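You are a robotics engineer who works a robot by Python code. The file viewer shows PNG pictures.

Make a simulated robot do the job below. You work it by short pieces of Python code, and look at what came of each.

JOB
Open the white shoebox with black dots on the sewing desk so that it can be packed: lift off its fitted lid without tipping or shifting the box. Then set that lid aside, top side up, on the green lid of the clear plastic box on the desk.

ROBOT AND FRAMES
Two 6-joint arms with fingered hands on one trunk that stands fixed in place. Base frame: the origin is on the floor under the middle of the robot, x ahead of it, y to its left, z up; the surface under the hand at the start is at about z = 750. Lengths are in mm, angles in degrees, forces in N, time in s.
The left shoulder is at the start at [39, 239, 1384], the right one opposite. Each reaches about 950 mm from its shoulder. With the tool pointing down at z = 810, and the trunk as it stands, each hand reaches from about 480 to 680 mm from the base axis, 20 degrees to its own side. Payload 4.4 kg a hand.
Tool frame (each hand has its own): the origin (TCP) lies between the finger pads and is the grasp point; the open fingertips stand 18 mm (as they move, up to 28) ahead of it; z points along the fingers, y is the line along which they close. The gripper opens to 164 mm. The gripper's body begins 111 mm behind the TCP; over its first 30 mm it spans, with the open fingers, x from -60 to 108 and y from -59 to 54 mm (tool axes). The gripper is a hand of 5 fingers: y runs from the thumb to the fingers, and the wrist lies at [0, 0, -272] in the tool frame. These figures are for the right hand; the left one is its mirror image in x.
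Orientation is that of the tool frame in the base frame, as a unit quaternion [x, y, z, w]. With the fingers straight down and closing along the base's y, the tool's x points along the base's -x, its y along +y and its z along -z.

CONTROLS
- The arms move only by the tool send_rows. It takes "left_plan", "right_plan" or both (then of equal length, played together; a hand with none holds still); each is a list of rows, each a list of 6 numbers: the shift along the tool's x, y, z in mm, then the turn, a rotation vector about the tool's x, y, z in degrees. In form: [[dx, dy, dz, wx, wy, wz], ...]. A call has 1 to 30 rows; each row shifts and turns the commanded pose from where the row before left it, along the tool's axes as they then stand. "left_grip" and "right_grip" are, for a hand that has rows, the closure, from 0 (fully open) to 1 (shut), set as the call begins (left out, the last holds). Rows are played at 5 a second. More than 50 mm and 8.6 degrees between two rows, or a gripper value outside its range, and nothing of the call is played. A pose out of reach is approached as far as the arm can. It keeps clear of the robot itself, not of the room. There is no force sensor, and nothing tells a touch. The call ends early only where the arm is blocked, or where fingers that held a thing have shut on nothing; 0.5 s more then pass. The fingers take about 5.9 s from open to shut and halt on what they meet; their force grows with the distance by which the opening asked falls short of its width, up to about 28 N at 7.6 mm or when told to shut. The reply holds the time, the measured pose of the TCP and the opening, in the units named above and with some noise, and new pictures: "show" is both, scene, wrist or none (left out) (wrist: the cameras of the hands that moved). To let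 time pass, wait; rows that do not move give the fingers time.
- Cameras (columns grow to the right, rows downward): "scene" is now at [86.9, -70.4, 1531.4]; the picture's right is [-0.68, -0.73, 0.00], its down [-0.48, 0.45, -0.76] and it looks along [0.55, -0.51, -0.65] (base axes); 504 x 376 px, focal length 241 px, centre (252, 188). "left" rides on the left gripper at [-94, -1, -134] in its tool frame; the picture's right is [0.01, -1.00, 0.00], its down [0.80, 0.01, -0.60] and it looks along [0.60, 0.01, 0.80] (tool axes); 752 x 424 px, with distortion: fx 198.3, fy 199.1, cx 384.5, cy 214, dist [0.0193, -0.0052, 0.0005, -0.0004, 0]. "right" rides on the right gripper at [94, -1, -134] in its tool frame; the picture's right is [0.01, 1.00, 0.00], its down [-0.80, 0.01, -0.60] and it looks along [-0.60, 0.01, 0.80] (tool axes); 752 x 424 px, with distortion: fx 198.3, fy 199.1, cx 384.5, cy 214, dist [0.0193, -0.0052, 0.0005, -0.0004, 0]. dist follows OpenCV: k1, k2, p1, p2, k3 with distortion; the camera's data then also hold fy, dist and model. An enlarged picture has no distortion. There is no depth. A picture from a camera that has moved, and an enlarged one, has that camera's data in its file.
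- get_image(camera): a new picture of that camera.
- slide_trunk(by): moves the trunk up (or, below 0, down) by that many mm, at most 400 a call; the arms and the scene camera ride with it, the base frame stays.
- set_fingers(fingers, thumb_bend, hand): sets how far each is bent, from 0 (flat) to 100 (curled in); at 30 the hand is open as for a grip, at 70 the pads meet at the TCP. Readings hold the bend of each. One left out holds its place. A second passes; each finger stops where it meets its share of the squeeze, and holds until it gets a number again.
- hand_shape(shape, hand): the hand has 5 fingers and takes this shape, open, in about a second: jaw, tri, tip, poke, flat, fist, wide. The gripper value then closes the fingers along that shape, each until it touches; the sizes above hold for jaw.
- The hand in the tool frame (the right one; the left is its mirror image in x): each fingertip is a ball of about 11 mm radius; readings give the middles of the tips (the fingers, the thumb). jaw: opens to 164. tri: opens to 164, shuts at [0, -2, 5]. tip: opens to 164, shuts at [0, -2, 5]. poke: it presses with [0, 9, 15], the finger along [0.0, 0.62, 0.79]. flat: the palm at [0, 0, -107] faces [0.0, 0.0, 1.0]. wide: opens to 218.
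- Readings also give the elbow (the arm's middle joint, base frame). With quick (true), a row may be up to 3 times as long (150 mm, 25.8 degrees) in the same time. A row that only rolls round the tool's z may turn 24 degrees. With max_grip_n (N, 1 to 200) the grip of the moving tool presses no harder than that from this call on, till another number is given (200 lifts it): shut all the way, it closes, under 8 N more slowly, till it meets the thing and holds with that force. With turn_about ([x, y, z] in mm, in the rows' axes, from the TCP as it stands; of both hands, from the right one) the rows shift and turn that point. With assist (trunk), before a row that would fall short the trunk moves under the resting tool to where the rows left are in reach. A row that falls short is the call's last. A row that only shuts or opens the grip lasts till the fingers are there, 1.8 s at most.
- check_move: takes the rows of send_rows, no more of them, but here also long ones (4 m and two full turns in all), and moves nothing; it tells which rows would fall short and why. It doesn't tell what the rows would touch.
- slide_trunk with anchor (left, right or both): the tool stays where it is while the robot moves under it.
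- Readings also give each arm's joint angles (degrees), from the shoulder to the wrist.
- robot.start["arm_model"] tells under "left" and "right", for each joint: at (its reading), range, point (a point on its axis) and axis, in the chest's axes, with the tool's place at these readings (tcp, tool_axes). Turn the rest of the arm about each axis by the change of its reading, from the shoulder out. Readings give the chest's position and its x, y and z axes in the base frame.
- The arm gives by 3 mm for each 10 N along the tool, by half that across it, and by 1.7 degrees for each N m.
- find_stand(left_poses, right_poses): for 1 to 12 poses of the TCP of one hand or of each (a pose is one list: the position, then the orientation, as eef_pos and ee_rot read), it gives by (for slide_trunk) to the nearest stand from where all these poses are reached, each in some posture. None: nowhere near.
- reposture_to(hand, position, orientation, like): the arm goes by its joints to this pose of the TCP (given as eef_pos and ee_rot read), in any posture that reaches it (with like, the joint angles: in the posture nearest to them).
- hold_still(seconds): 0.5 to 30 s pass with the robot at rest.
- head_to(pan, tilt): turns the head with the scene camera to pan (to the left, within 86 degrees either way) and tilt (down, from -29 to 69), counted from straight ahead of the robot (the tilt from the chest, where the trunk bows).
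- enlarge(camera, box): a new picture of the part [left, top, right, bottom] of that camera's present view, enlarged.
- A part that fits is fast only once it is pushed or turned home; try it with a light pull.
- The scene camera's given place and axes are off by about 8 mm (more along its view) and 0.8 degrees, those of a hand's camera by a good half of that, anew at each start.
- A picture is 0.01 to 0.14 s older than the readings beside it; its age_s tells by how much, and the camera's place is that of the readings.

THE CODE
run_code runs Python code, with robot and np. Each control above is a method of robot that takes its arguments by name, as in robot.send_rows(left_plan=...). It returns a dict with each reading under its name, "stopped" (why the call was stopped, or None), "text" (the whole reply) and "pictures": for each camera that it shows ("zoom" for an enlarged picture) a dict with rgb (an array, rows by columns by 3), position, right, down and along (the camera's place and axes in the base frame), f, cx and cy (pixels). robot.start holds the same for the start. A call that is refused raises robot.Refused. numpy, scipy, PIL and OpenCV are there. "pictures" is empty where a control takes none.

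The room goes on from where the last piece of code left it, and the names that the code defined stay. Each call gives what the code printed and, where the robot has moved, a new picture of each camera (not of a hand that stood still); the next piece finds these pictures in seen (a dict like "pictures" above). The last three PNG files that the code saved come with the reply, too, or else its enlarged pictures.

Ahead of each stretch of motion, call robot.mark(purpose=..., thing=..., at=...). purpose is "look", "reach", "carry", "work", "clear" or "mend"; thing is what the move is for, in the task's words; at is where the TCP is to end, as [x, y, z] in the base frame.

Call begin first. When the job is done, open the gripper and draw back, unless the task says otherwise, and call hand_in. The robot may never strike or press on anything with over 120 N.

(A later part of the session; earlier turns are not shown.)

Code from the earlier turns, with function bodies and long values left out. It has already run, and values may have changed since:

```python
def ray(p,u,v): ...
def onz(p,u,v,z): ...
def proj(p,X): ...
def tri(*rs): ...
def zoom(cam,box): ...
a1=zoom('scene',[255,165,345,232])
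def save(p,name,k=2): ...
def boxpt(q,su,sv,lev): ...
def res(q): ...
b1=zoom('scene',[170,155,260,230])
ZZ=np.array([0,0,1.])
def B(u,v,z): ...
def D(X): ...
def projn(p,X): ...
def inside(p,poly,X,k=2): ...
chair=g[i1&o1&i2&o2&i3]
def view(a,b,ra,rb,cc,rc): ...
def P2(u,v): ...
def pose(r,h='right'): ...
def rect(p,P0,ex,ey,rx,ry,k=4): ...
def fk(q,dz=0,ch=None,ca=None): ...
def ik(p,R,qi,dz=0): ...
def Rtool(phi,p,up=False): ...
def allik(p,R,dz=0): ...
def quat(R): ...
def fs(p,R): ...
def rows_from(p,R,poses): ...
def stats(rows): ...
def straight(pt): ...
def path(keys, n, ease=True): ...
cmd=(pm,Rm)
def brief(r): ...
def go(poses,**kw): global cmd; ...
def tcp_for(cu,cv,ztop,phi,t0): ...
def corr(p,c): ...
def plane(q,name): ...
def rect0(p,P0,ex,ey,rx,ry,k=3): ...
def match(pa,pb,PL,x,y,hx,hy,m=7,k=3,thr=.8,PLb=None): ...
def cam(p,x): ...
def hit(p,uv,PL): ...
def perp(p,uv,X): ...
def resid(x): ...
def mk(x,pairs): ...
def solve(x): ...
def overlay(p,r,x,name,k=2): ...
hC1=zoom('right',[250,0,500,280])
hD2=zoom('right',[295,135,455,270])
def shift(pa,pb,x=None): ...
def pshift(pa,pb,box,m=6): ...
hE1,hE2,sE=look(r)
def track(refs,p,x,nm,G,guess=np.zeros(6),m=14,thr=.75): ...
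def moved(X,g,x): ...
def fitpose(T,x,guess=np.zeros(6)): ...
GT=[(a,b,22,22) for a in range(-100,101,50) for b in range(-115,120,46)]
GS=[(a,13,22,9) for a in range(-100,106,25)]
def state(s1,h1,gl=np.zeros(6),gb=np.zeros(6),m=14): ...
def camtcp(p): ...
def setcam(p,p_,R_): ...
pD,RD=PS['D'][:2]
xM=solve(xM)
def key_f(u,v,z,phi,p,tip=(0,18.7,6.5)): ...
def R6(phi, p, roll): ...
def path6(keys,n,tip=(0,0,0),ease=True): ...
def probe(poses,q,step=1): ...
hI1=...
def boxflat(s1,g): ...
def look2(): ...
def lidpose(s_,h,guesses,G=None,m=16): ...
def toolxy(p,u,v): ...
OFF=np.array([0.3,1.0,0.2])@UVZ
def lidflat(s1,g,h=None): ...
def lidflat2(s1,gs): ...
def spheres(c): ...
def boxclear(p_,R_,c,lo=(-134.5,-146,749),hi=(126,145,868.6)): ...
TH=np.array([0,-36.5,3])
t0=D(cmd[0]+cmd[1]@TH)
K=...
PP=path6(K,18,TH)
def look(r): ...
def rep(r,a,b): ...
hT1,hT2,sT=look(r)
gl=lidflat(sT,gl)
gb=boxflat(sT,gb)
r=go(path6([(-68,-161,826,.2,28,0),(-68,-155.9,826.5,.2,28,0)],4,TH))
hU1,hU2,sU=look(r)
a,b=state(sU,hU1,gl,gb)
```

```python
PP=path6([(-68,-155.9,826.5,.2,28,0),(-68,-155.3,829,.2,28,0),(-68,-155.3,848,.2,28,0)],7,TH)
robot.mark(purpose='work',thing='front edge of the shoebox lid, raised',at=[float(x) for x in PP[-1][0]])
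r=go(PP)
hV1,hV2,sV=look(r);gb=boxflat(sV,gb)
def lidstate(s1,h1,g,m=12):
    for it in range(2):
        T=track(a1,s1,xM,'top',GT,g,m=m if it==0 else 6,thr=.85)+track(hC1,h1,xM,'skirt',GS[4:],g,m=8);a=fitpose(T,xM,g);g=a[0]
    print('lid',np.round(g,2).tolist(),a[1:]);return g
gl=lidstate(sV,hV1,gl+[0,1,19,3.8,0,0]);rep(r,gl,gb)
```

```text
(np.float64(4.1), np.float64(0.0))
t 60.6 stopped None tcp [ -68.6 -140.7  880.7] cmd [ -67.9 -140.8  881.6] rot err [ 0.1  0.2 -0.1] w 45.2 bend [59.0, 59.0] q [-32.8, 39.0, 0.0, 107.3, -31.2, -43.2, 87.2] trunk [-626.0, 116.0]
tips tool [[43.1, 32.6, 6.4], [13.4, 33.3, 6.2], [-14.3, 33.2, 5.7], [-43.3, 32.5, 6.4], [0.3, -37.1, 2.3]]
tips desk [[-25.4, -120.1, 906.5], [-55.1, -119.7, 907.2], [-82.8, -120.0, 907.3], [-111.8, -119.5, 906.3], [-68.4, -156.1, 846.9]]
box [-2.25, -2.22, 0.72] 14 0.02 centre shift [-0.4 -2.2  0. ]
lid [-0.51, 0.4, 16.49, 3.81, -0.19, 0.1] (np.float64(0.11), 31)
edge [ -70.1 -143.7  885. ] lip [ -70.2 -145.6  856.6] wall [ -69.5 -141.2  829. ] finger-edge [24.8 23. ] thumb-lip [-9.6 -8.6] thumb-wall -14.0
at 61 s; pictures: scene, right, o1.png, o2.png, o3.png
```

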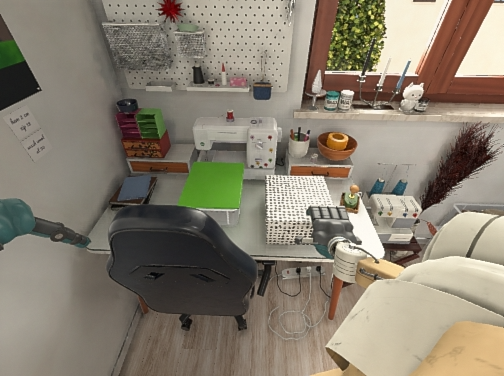

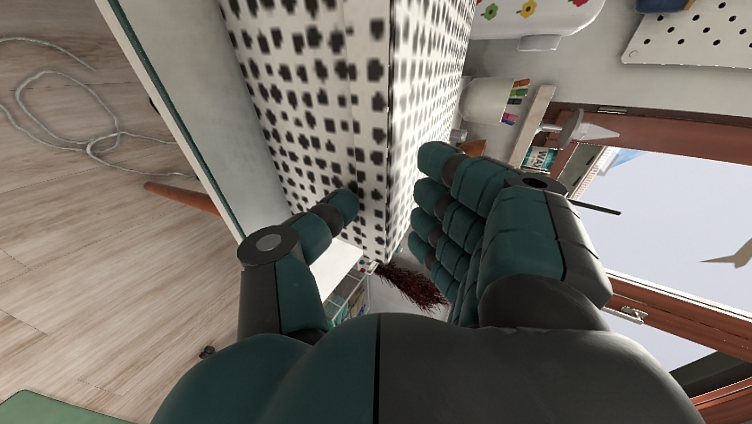

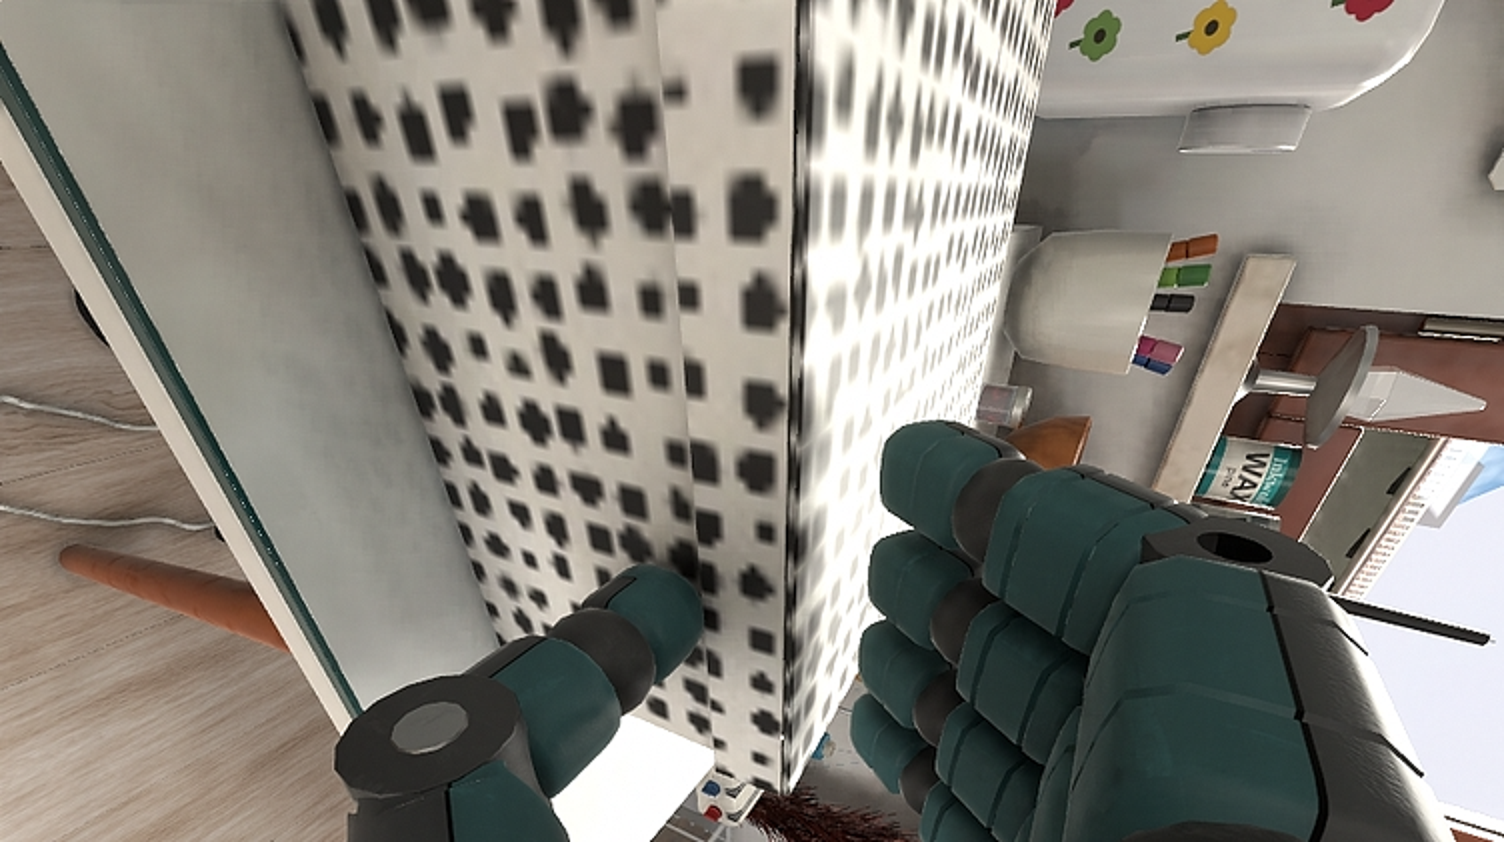

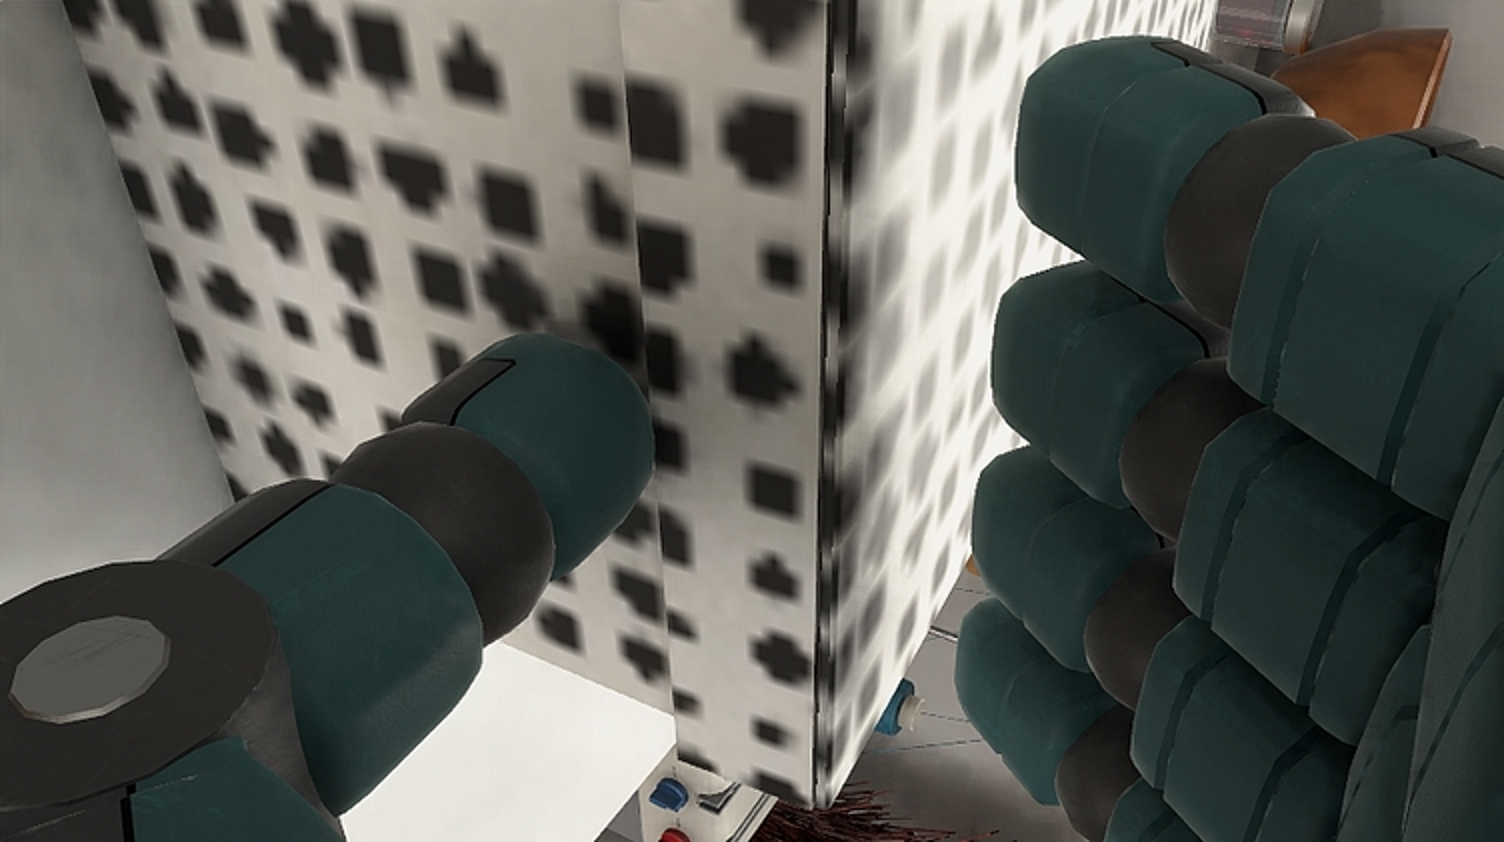

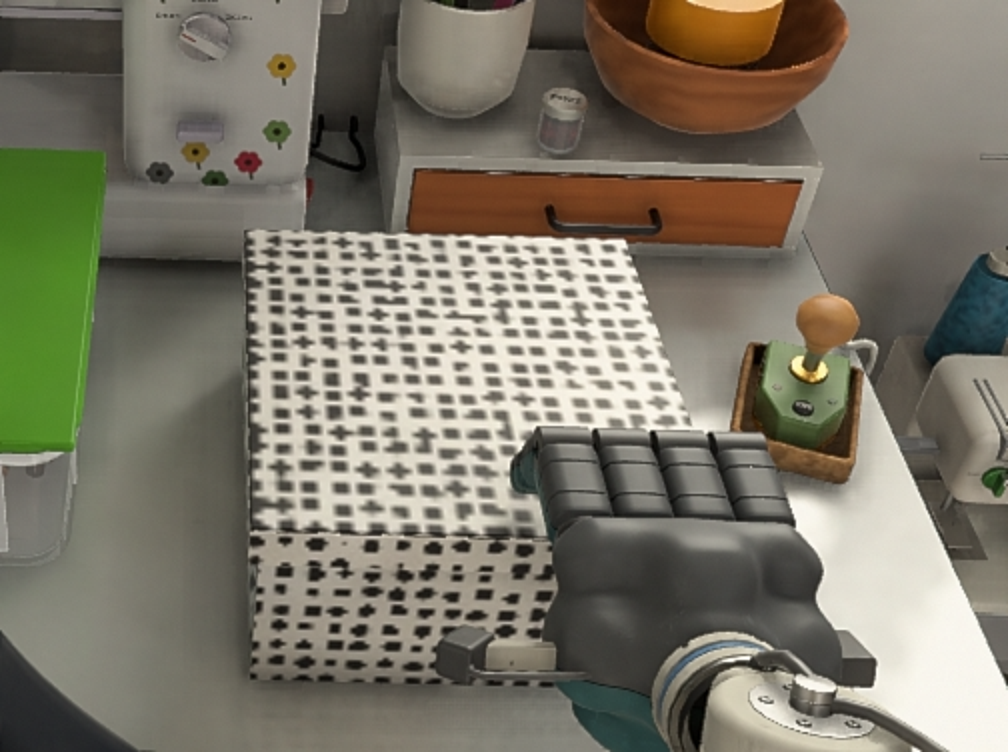

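```python
PP=path6([(-68,-155.3,848,.2,28,0),(-68,-155.2,865.5,.2,28,0),(-68,-154,872,.2,27.6,0),(-68,-152.2,878,.2,26,0),(-68,-150.2,884,.2,23.8,0),(-68,-148.2,890,.2,21.5,0)],11,TH)
robot.mark(purpose='work',thing='front edge of the shoebox lid, raised over the rim',at=[float(x) for x in PP[-1][0]])
r=go(PP)
hW1,hW2,sW=look(r);gb=boxflat(sW,gb)
gl=lidstate(sW,hW1,gl+[0,10,42.5,8.6,0,0]);rep(r,gl,gb)
```

```text
(np.float64(5.6), np.float64(1.5))
t 63.2 stopped None tcp [ -66.7 -137.5  926.5] cmd [ -68.  -137.6  925.1] rot err [ 0.1 -0.   0.1] w 45.2 bend [59.0, 59.0] q [-34.7, 40.2, 0.0, 111.3, -39.2, -46.0, 93.3] trunk [-626.0, 116.0]
tips tool [[43.1, 32.6, 6.4], [13.4, 33.3, 6.2], [-14.3, 33.2, 5.7], [-43.3, 32.5, 6.4], [-0.1, -36.1, 3.1]]
tips desk [[-23.6, -119.7, 954.5], [-53.3, -119.5, 955.2], [-81.0, -120.0, 955.2], [-110.0, -119.5, 954.3], [-66.7, -148.0, 891.8]]
box [-2.91, -1.09, 0.77] 14 0.06 centre shift [-1.  -1.1  0. ]
lid [-0.51, 10.4, 58.99, 12.41, -0.19, 0.1] (np.float64(0.0), 0)
edge [ -70.1 -133.7  927.4] lip [ -70.2 -139.8  899.7] wall [ -70.2 -140.1  829. ] finger-edge [14.9 26.2] thumb-lip [-7.1 -9.1] thumb-wall -6.9
at 63 s; pictures: scene, right, o1.png, o2.png, o3.png
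```

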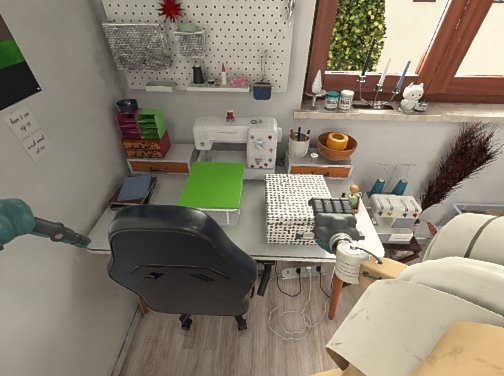

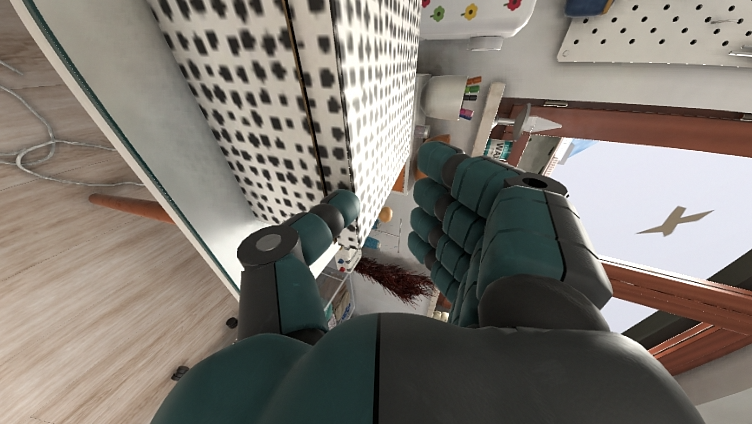

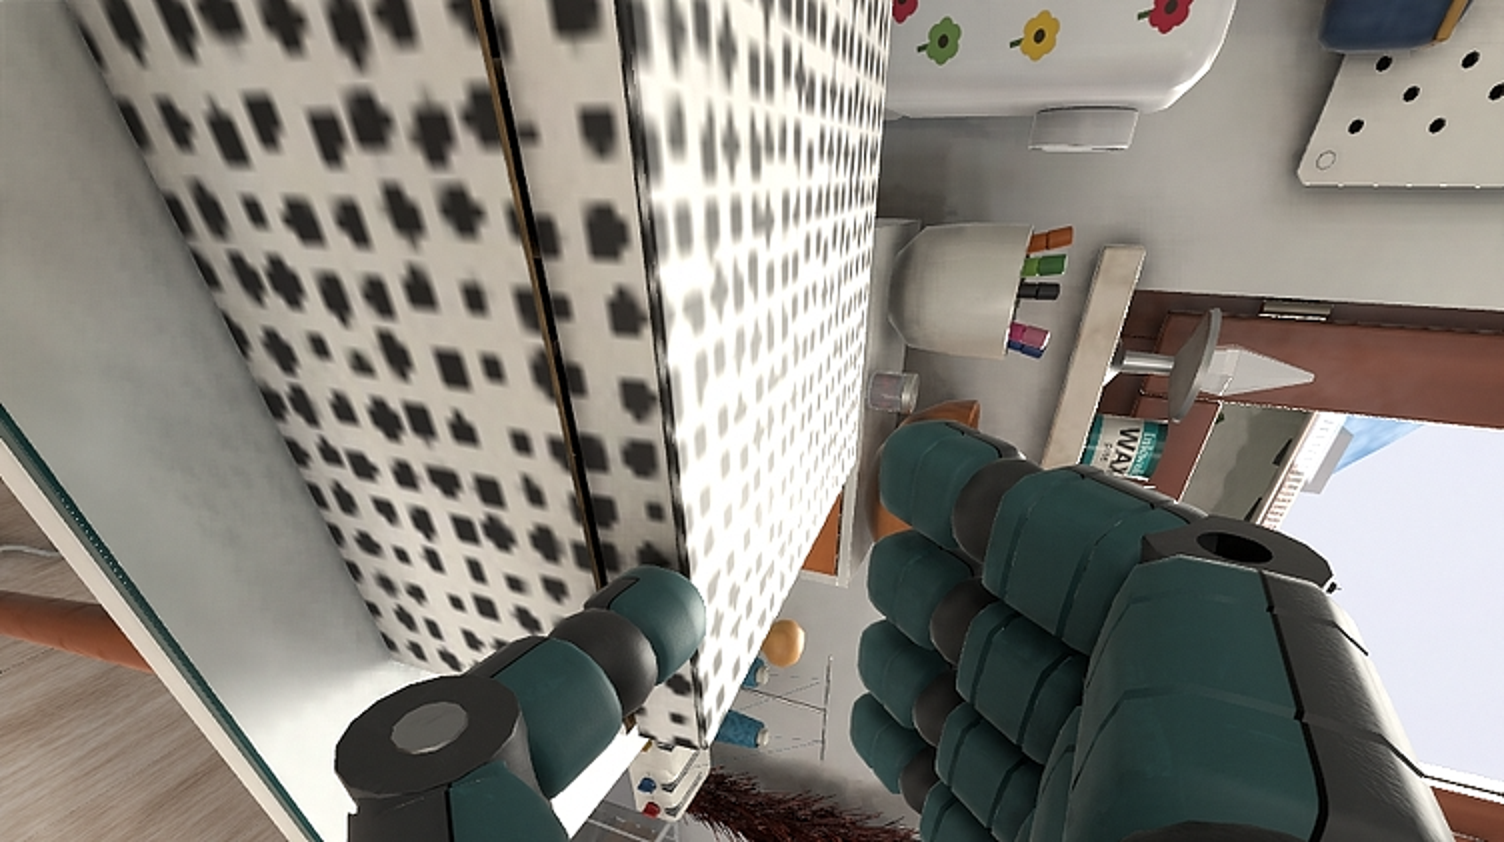

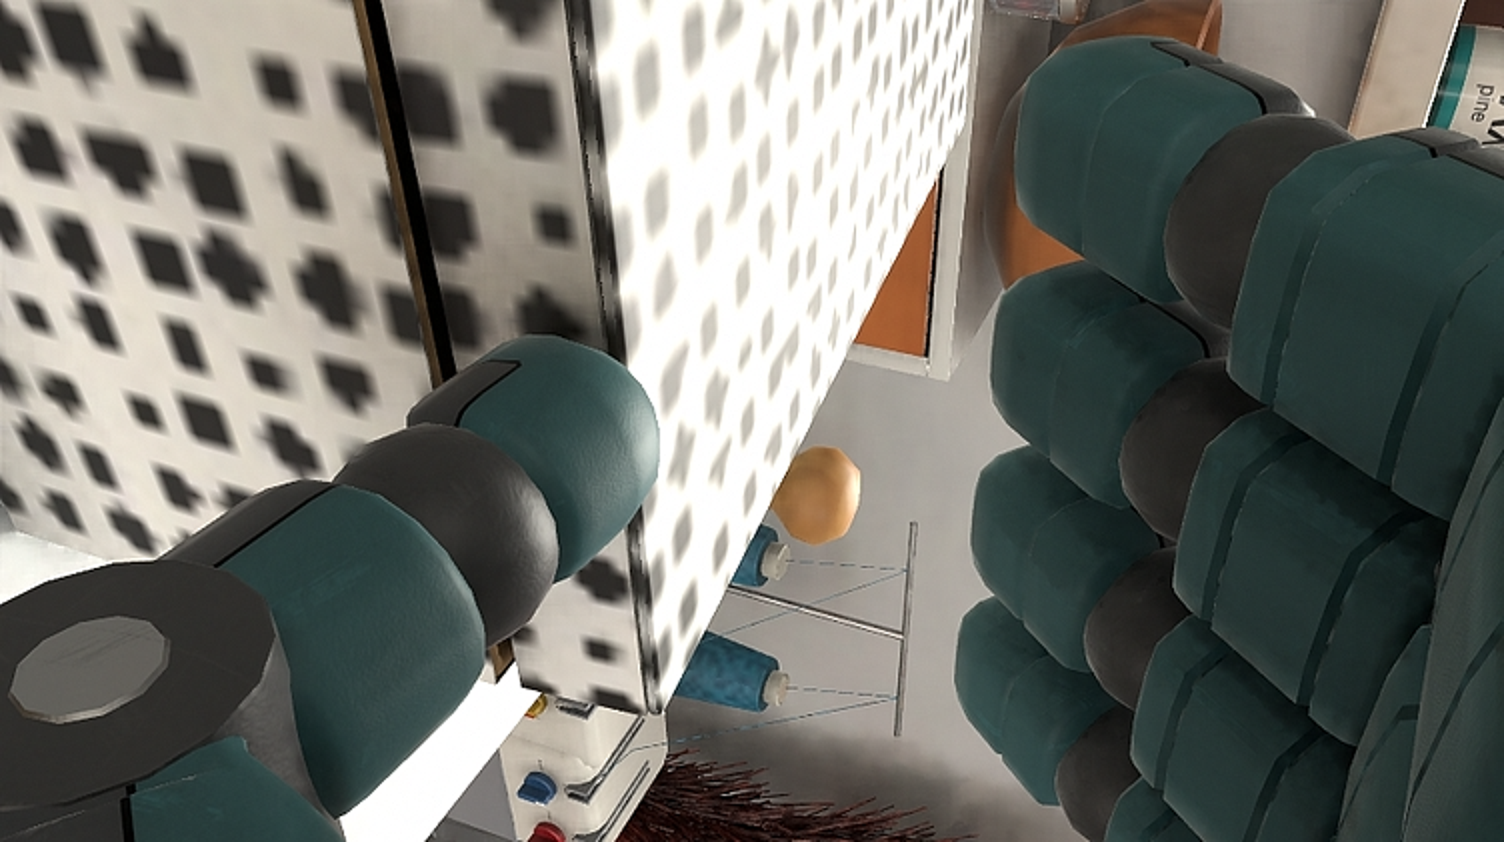

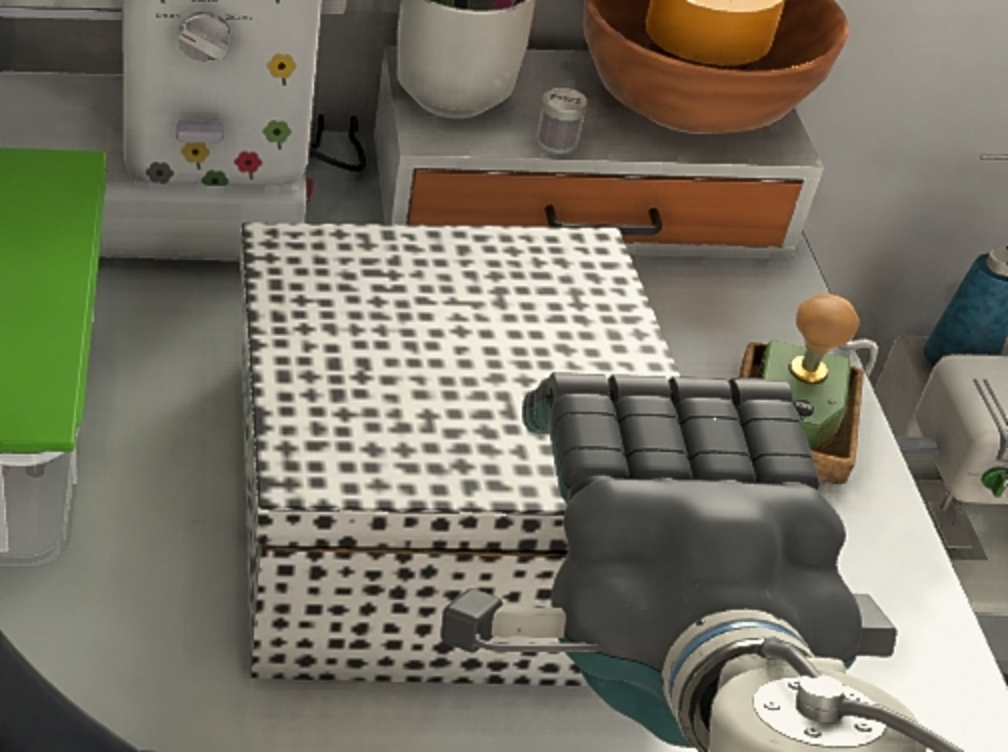

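```python
gl=lidstate(sW,hW1,np.array([-1,14,25,5.3,0,.3]));rep(r,gl,gb)
def wrench(tw,mu,pts):
    vu,vv,w=tw;vel=np.stack([vu+w*pts[:,1],vv-w*pts[:,0]],1);e=vel/np.linalg.norm(vel,axis=1)[:,None];F=np.zeros(2)
    for it in range(30):
        cop=F*105;n=np.maximum((1+cop[0]*pts[:,0]/np.mean(pts[:,0]**2)+cop[1]*pts[:,1]/np.mean(pts[:,1]**2)),0);n/=n.sum();f=mu*n[:,None]*e;F=.5*F+.5*f.sum(0)
    tau=(pts[:,1]*f[:,0]-pts[:,0]*f[:,1]).sum()
    return round(float(np.degrees(np.arctan2(-F[1],F[0]))),1),round(float((tau-130*F[1])/F[0]),1)
c4=np.array([[125,140],[125,-140],[-125,140],[-125,-140.]])
for mu in(.1,.2,.3,.4,.5,.7):
    out=[]
    for tw,yw in(((9.9,-7.3,-.0592),3.9),((9.7,-.7,-.0288),1.4)):
        a_=np.radians(yw);out.append(wrench((tw[0]*np.cos(a_)-tw[1]*np.sin(a_),tw[0]*np.sin(a_)+tw[1]*np.cos(a_),tw[2]),mu,c4))
    print(mu,out)
```

```text
lid [-4.84, 11.7, 23.64, 5.32, -0.02, 1.36] (np.float64(0.01), 26)
edge [ -74.4 -131.   891.9] lip [ -74.4 -133.6  863.6] wall [ -70.2 -140.1  829. ] finger-edge [12.2 61.7] thumb-lip [-13.3  27. ] thumb-wall -6.9
0.1 [(19.9, -68.2), (0.6, -61.7)]
0.2 [(17.2, -68.7), (-1.3, -64.9)]
0.3 [(14.5, -68.7), (-3.2, -67.6)]
0.4 [(11.7, -68.1), (-5.0, -69.7)]
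0.5 [(8.9, -67.1), (-6.9, -71.3)]
0.7 [(3.4, -63.5), (-10.6, -73.0)]
at 63 s; pictures: none, as the robot has not moved
```

```python
cs=cam(sW,xM);ch=cam(hW1,xM);ci=cam(hI1,xM)
for nm,a_,b_,c_ in(('green flower',(277,131),(943,42),(1152,224)),('yellow',(282,66),(1040,35),(1277,180))):
    X,e=tri(ray(cs,a_[0]/2,a_[1]/2),ray(ch,b_[0]/2,b_[1]/2),ray(ci,c_[0]/2,c_[1]/2));print(nm,D(X),np.round(e,1))
X,e=tri(ray(cs,248/2,162/2),ray(ci,1094/2,208/2));print('red low',D(X),np.round(e,1))
print('machine base on desk',D(onz(cs,150/2,259/2,749)),D(onz(ci,905/2,100/2,749)),D(onz(ci,962/2,280/2,749)))
print('drawer unit on desk',D(onz(cs,790/2,262/2,749)))
X,e=tri(ray(cs,822/2,165/2),ray(cam(hW2,xM),950/2,377/2));print('drawer unit top right',D(X),np.round(e,1))
X,e=tri(ray(cs,564/2,98/2),ray(ch,912/2,392/2));print('pins top',D(X),np.round(e,1))
def toolpt(p,u,v,x0,pose_):
    o,d=ray(cam(p,xM),u/2,v/2);o=pose_[1].T@(o-pose_[0]);d=pose_[1].T@d;return o+d*(x0-o[0])/d[0]
for x0 in(13,15,17):print('PIP E',x0,toolpt(hE2,143,655,x0,(pD,RD)),'disc outer',toolpt(hE1,364,740,x0,(pD,RD)),'PIP D',toolpt(hD2,48,685,x0,(pD,RD)))
print('DIP E',toolpt(hE2,485,535,0,(pD,RD)),'edge',toolpt(hE2,600,545,0,(pD,RD)))
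print('prox outer E',toolpt(hE1,372,805,10,(pD,RD)),toolpt(hE1,368,840,10,(pD,RD)))
print('rim',[D(onz(ch,u/2,v/2,865)) for u,v in[(478,10),(596,590)]],[D(onz(cs,u/2,v/2,865)) for u,v in[(262,552),(560,557)]])
```

```text
green flower [103.3 256.4 872.6] [0.6 0.5 1.1]
yellow [103.6 254.6 929.3] [1.1 0.6 1.1]
red low [123.8 254.7 845.2] [0.9 0.9]
machine base on desk [195.9 254.5 749. ] [227.6 258.6 749. ] [111.1 257.8 749. ]
drawer unit on desk [-309.3  276.1  749. ]
drawer unit top right [-310.5  282.7  838.5] [0.7 0.7]
pins top [-114.7  309.2  874. ] [0.3 0.3]
PIP E 13 [ 13.  -64.5 -49.7] disc outer [ 13.  -79.  -55.2] PIP D [ 13.  -71.4 -53.7]
PIP E 15 [ 15.  -63.  -51.7] disc outer [ 15.  -77.2 -57.1] PIP D [ 15.  -69.7 -55.7]
PIP E 17 [ 17.  -61.5 -53.7] disc outer [ 17.  -75.3 -59. ] PIP D [ 17.  -68.1 -57.6]
DIP E [  0.  -41.6 -15.1] edge [  0.  -27.3 -16.7]
prox outer E [ 10.  -72.  -67.5] [ 10.  -68.9 -74.5]
rim [array([  53. , -140.2,  865. ]), array([ -68.6, -138.8,  865. ])] [array([ 117.2, -142.9,  865. ]), array([ -45.9, -138.8,  865. ])]
at 63 s; pictures: none, as the robot has not moved
```

```python
W2,L2,HS=xM[3]/2,xM[4]/2,xM[6]
def lidframe(g):
    o=moved(boxpt(xM[:9],0,0,'t'),g,xM);ex=moved(boxpt(xM[:9],1,0,'t'),g,xM)-o;ey=moved(boxpt(xM[:9],0,1,'t'),g,xM)-o
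    ex/=np.linalg.norm(ex);ey/=np.linalg.norm(ey);return o,np.stack([ex,ey,np.cross(ey,ex)])
def sdbox(x,lo,hi):return np.linalg.norm(np.maximum(np.maximum(np.array(lo)-x,x-np.array(hi)),0))
GZ=881
GC=np.array([D(onz(cam(b1,xM),u/2,v/2,GZ)) for u,v in[(120,508),(746,528),(795,80),(290,66)]]);print(GC,GC.mean(0))
def clear_all(p_,R_,c,g,gbox,n=3):
    out={};o,M=lidframe(g);ob,Mb=lidframe(gbox)
    for X,rad,nm in spheres(c):
        w=p_+R_@np.array(X,float)
        for k,d in(('lid',sdbox(M@(w-o),(-W2,-L2,-HS),(W2,L2,0))),('box',sdbox(Mb@(w-ob),(-W2+4.4,-L2+4.4,-120),(W2-4.4,L2-4.4,-3))),('green',sdbox(D(w),(223,-83,749),(470,220,GZ))),('desk',w[2]-749),('chair',np.linalg.norm(chair-D(w),axis=1).min())):
            out[nm+'-'+k]=min(out.get(nm+'-'+k,1e9),round(float(d-rad),1))
    return sorted(out.items(),key=lambda t:t[1])[:n]
print('lip',D(moved(boxpt(xM[:9],1,.4,'s'),gl,xM)),'wall',D(moved(boxpt(xM[:9],1,.5,'b'),gb,xM)))
TH=np.array([0,-46.5,3]);t0=D(cmd[0]+cmd[1]@TH);print(t0)
A_=(-24,39,18)
K=[(*t0,.2,21.5,0),(t0[0]+3,t0[1]-14,t0[2]+12,0,23,0),(-35,-155,932,-2,29,3),(90,-10,930,-16,37,14),(146,64,905,*A_),(141,70,833,*A_)]
PP=path6(K,24,TH)
for i,(p_,R_) in enumerate(PP):print(i,clear_all(p_,R_,max(.6,.73-i*.034),gl,gb))
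q=probe(PP,np.array(r['right_joint angles']),6)
```

```text
[[460.6 -80.1 881. ]
 [224.9 -79.4 881. ]
 [225.9 211.4 881. ]
 [461.9 210.8 881. ]] [343.3  65.7 881. ]
lip [125.3  64.  845.1] wall [121.1  68.4 749. ]
[ -68.  -151.9  880.7]
0 [('thumb-lid', 11.9), ('thumb-box', 19.4), ('tDIP-box', 30.5)]
1 [('thumb-lid', 19.9), ('thumb-box', 26.8), ('tDIP-box', 39.1)]
2 [('thumb-lid', 22.5), ('thumb-box', 33.2), ('tDIP-lid', 41.2)]
3 [('thumb-lid', 27.0), ('thumb-box', 43.1), ('tDIP-lid', 43.3)]
4 [('thumb-lid', 32.3), ('tDIP-lid', 45.7), ('thumb-box', 52.3)]
5 [('thumb-lid', 31.1), ('tDIP-lid', 42.7), ('thumb-box', 53.3)]
6 [('thumb-lid', 27.2), ('tDIP-lid', 36.1), ('thumb-box', 52.0)]
7 [('thumb-lid', 25.2), ('tDIP-lid', 28.5), ('tDIP-box', 51.2)]
8 [('tDIP-lid', 23.8), ('thumb-lid', 26.6), ('tPIP-lid', 47.7)]
9 [('tDIP-lid', 25.2), ('thumb-lid', 28.2), ('tPIP-lid', 39.4)]
10 [('tDIP-lid', 27.3), ('thumb-lid', 29.9), ('tPIP-lid', 37.5)]
11 [('tDIP-lid', 29.4), ('thumb-lid', 31.6), ('tPIP-lid', 40.1)]
12 [('tDIP-lid', 31.3), ('thumb-lid', 33.2), ('tPIP-lid', 42.5)]
13 [('tDIP-lid', 33.0), ('thumb-lid', 34.5), ('tPIP-lid', 44.6)]
14 [('tDIP-lid', 33.1), ('thumb-lid', 34.3), ('tPIP-lid', 45.5)]
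15 [('thumb-lid', 31.4), ('tDIP-lid', 32.0), ('thumb-box', 43.0)]
16 [('thumb-lid', 28.5), ('tDIP-lid', 33.1), ('thumb-box', 39.1)]
17 [('thumb-lid', 25.4), ('tDIP-lid', 32.5), ('thumb-box', 35.0)]
18 [('thumb-lid', 18.6), ('tDIP-lid', 27.0), ('thumb-box', 27.7)]
19 [('thumb-lid', 9.5), ('thumb-box', 17.6), ('tDIP-lid', 19.9)]
20 [('thumb-lid', 5.7), ('thumb-box', 10.3), ('tDIP-lid', 16.7)]
21 [('thumb-lid', 4.4), ('thumb-box', 8.8), ('tDIP-lid', 15.5)]
22 [('thumb-lid', 3.2), ('thumb-box', 7.4), ('f-lid', 13.1)]
23 [('f-lid', 4.0), ('thumb-lid', 5.6), ('thumb-box', 6.0)]
tcp [ -33.2 -131.8  973.8] q [-29.5  49.7 121.1 -15.8 -62.6  85.9] 0.0 chair [160, 215, 174] low finger [ -84.   -83.3 1048.8] PIP [ -26.3 -208.1  948.4]
tcp [ 45.6 -28.5 969.7] q [ -0.4  40.5 101.5  -8.6 -75.   79.6] 0.0 chair [196, 188, 201] low finger [ -25.1   11.3 1032.6] PIP [  73.8 -102.3  953.4]
tcp [121.8  79.5 944.6] q [ 29.3  31.4  60.  -17.6 -70.3  88.2] 0.0 chair [280, 191, 250] low finger [ 36.9  99.6 998.7] PIP [170.3  15.8 934.2]
tcp [117.5  87.5 869.3] q [ 33.6  28.3  40.2 -24.1 -56.2  95.9] 0.0 chair [258, 168, 225] low finger [ 32.4 107.3 923.3] PIP [166.1  23.8 858.9]
at 63 s; pictures: none, as the robot has not moved
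```

```python
A_=(-24,39,16);VH=62
K=[(*t0,.2,21.5,0),(t0[0]+3,t0[1]-14,t0[2]+12,0,23,0),(-35,-155,928,-2,29,3),(90,-15,925,-16,37,13),(147,VH-6,900,*A_),(141.5,VH,834,*A_)]
PP=path6(K,24,TH);print([clear_all(p_,R_,.6,gl,gb,1) for p_,R_ in PP[-6:]])
robot.mark(purpose='mend',thing='left rim of the shoebox lid, which slid off the thumb and lies ajar',at=[float(x) for x in PP[-1][0]])
r=go(PP,right_grip=0.6)
def look2():
    h=zoom('right',[200,0,520,320]);l=zoom('left',[610,140,752,290]);s_=zoom('scene',[240,140,370,255])
    setcam(h,cmd[0]+OFF,cmd[1]);s_['cam']='s';save(h,'o1.png');save(l,'o2.png');save(s_,'o3.png');return h,l,s_
if r:
    hX,lX,sX=look2();gb=boxflat(sX,gb);gl2=lidpose(sX,hX,[gl])
    Th=track(a1,hX,xM,'top',[(a,b,16,16) for a in(-105,-80,-55) for b in range(-120,121,20)],gl,m=8,thr=.7);print('hand',fitpose(Th,xM,gl),gl)
```

```text
[[('thumb-lid', 16.8)], [('thumb-lid', 9.6)], [('thumb-lid', 6.9)], [('thumb-lid', 5.5)], [('thumb-lid', 4.1)], [('thumb-lid', 6.1)]]
(np.float64(25.8), np.float64(3.1))
t 68.3 stopped None tcp [120.8  83.6 869.7] cmd [119.3  80.4 870.6] rot err [ 0.2  0.2 -0.3] w 65.3 bend [54.0, 54.0] q [30.1, 28.3, 0.0, 48.1, -22.9, -60.1, 92.4] trunk [-626.0, 116.0]
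tips tool [[43.0, 44.2, 5.9], [14.5, 43.6, 6.3], [-14.0, 43.7, 5.6], [-42.8, 44.2, 6.3], [0.2, -46.9, 3.1]]
tips desk [[131.9, 130.9, 908.1], [109.0, 115.4, 901.3], [86.0, 99.4, 895.8], [62.2, 84.4, 889.6], [143.2, 65.0, 832.8]]
box [-2.85, -0.97, 0.84] 8 0.04 centre shift [-0.7 -1.   0. ]
lid [-4.94, 11.97, 23.39, 5.29, -0.01, 1.38] (np.float64(0.01), 14)
hand (array([-5.4,  9.6, 23.2,  5.2,  0.2,  1.3]), np.float64(0.07), 14) [-4.8 11.7 23.6  5.3 -0.   1.4]
at 68 s; pictures: scene, right, o1.png, o2.png, o3.png
```

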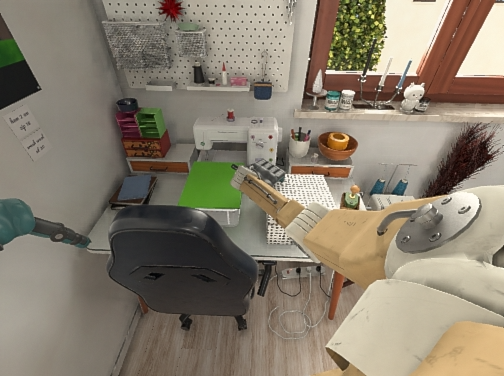

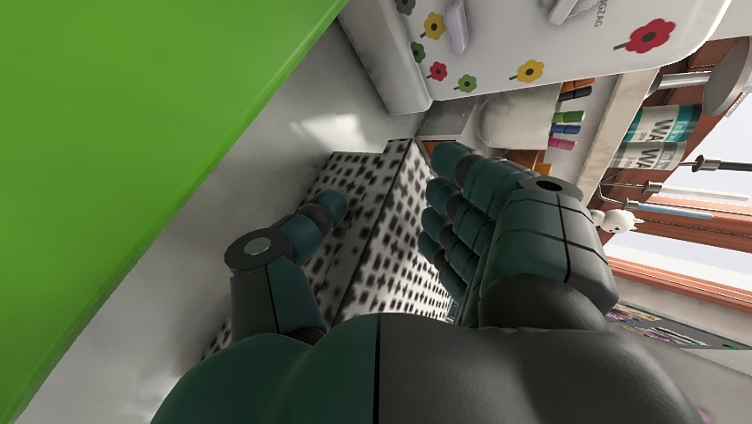

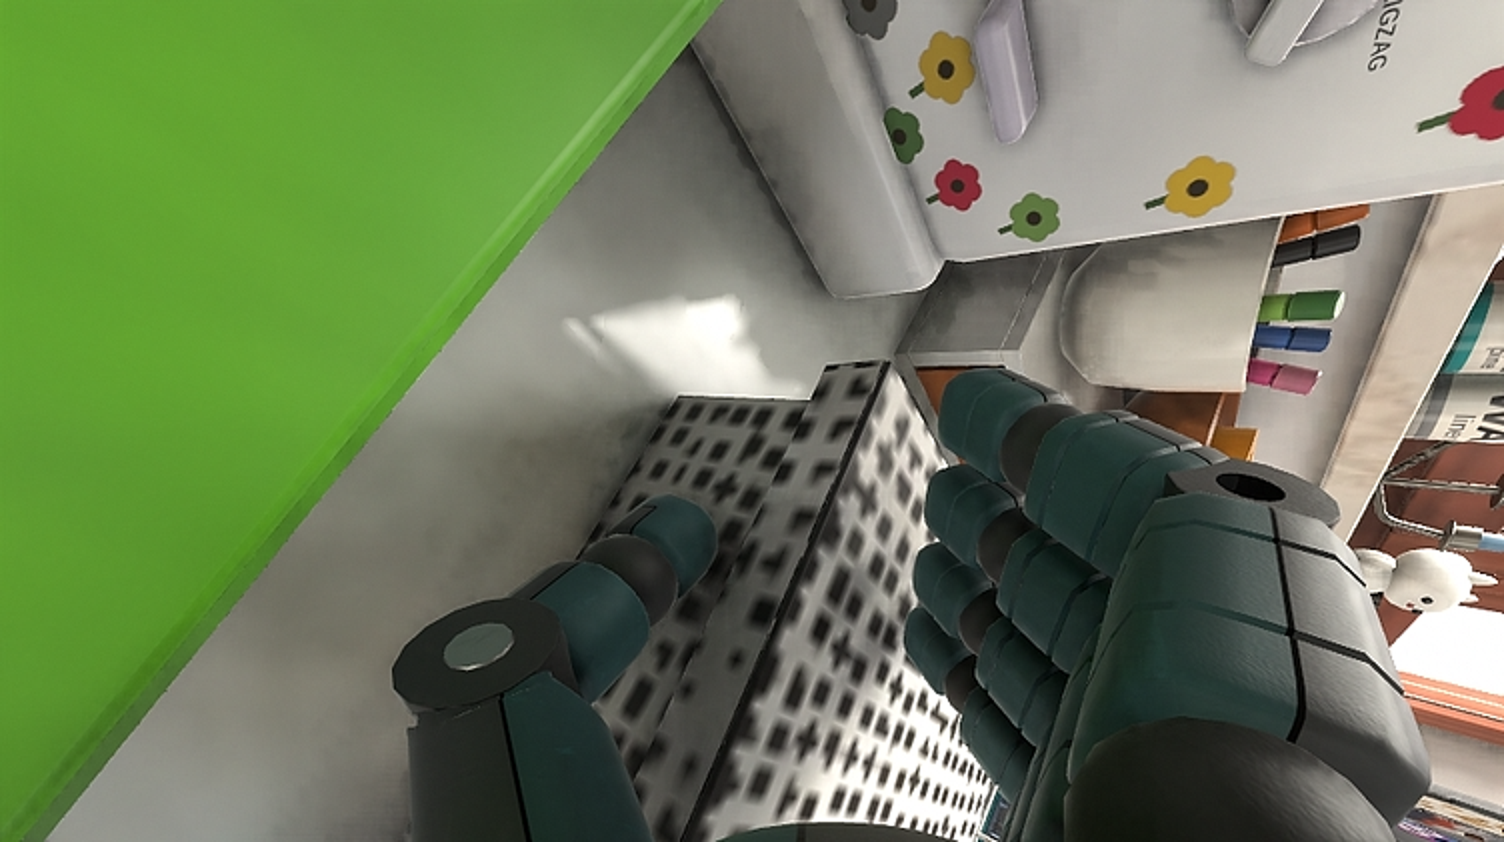

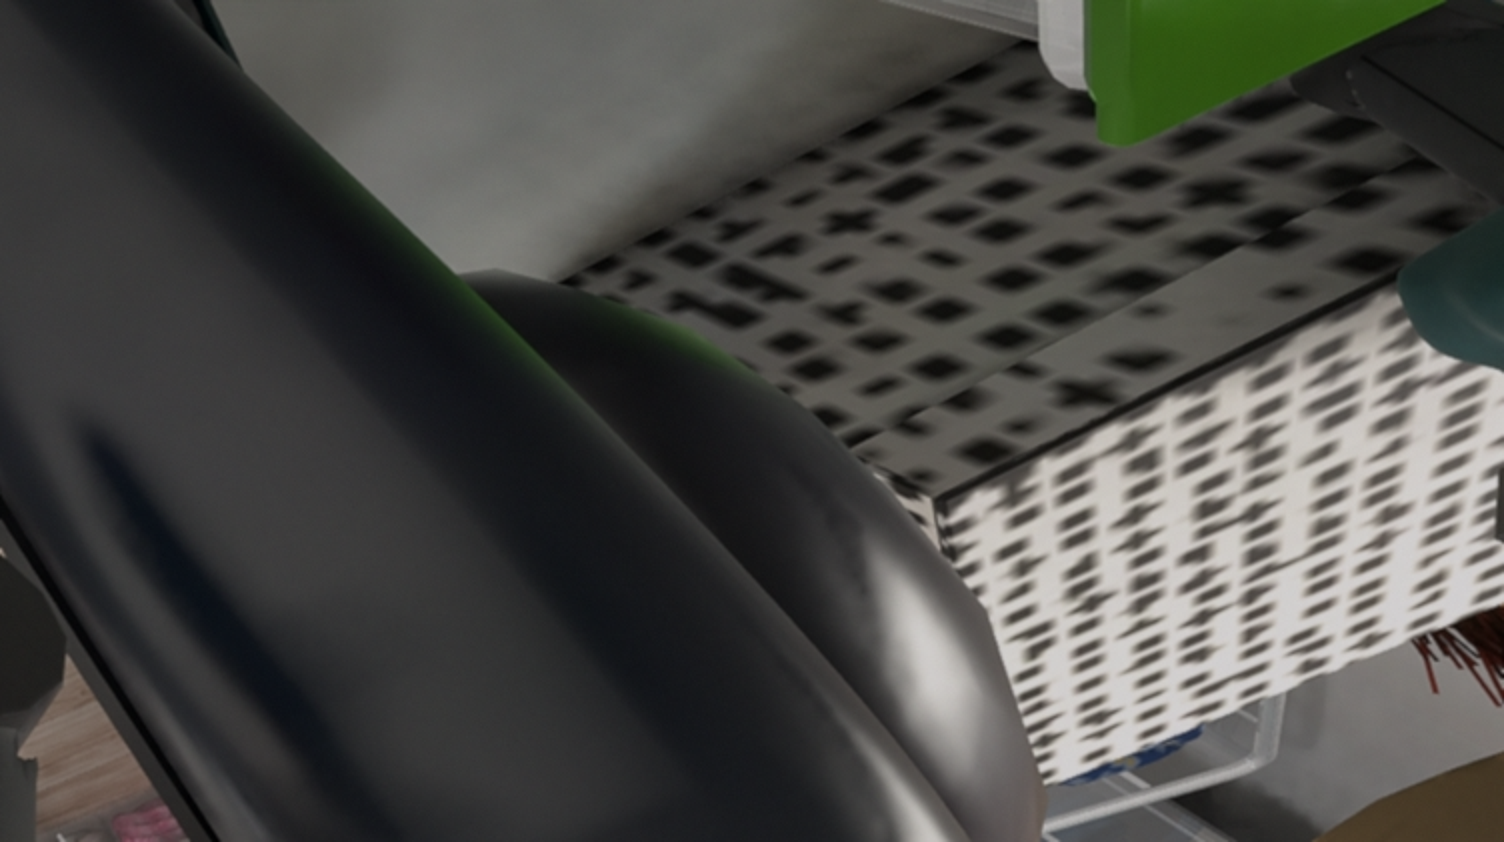

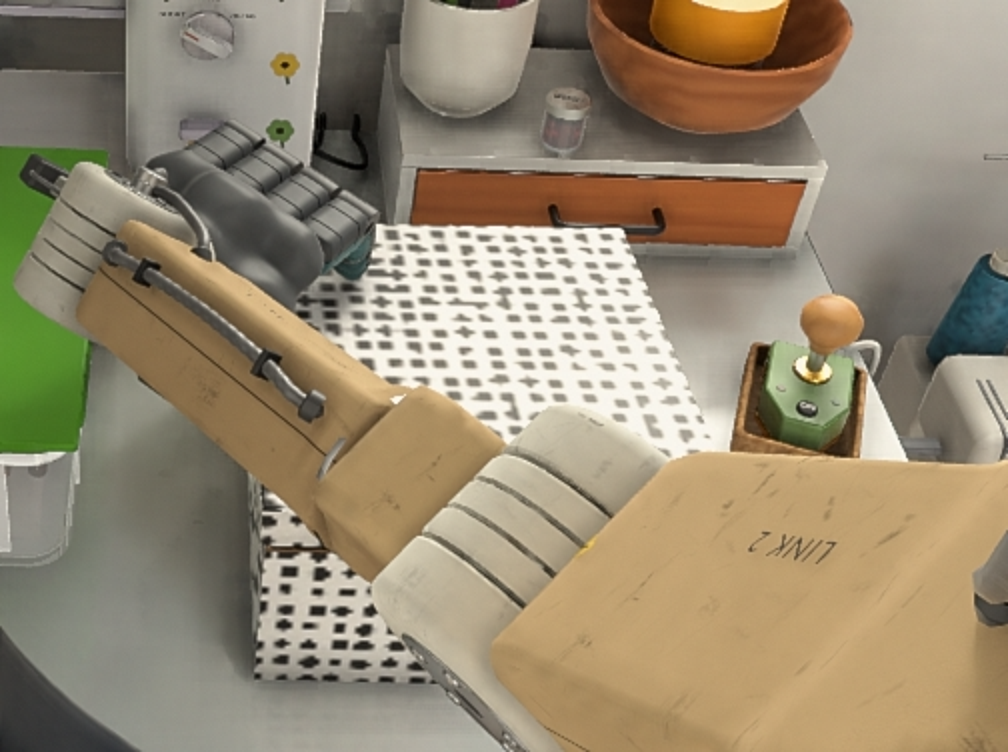

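```python
PP=path6([(141.5,VH,834,*A_),(134,VH,834.5,*A_)],5,TH)
robot.mark(purpose='reach',thing='left rim of the shoebox lid',at=[float(x) for x in PP[-1][0]])
r=go(PP)
hY,lY,sY=look2()
for nm,bx in(('basket',(370,150,430,220)),('drawer',(215,85,400,110)),('lid',(200,125,310,195)),('wall',(135,300,185,335))):print(nm,pshift(sX,sY,bx))
print('left cam wall',pshift(lX,lY,(440,70,540,140)),'green',pshift(lX,lY,(515,8,600,75)))
```

```text
(np.float64(2.0), np.float64(0.0))
t 69.5 stopped None tcp [113.4  81.5 871.1] cmd [111.8  80.4 871.1] rot err [ 0.2  0.1 -0.1] w 65.6 bend [54.0, 54.0] q [28.8, 28.9, 0.0, 49.8, -21.9, -60.5, 92.0] trunk [-626.0, 116.0]
tips tool [[43.0, 44.2, 5.9], [14.5, 43.6, 6.3], [-14.0, 43.7, 5.6], [-42.8, 44.2, 6.3], [0.2, -46.9, 3.1]]
tips desk [[124.4, 128.9, 909.5], [101.5, 113.3, 902.7], [78.6, 97.3, 897.1], [54.8, 82.3, 890.9], [135.9, 63.0, 834.2]]
basket (0.05, 0.03, 0.99)
drawer (-0.36, -0.01, 0.98)
lid (0.25, 0.06, 0.99)
wall (0.3, 0.08, 0.99)
left cam wall (0.2, 0.43, 0.99) green (0.19, 0.11, 0.99)
at 70 s; pictures: scene, right, o1.png, o2.png, o3.png
```

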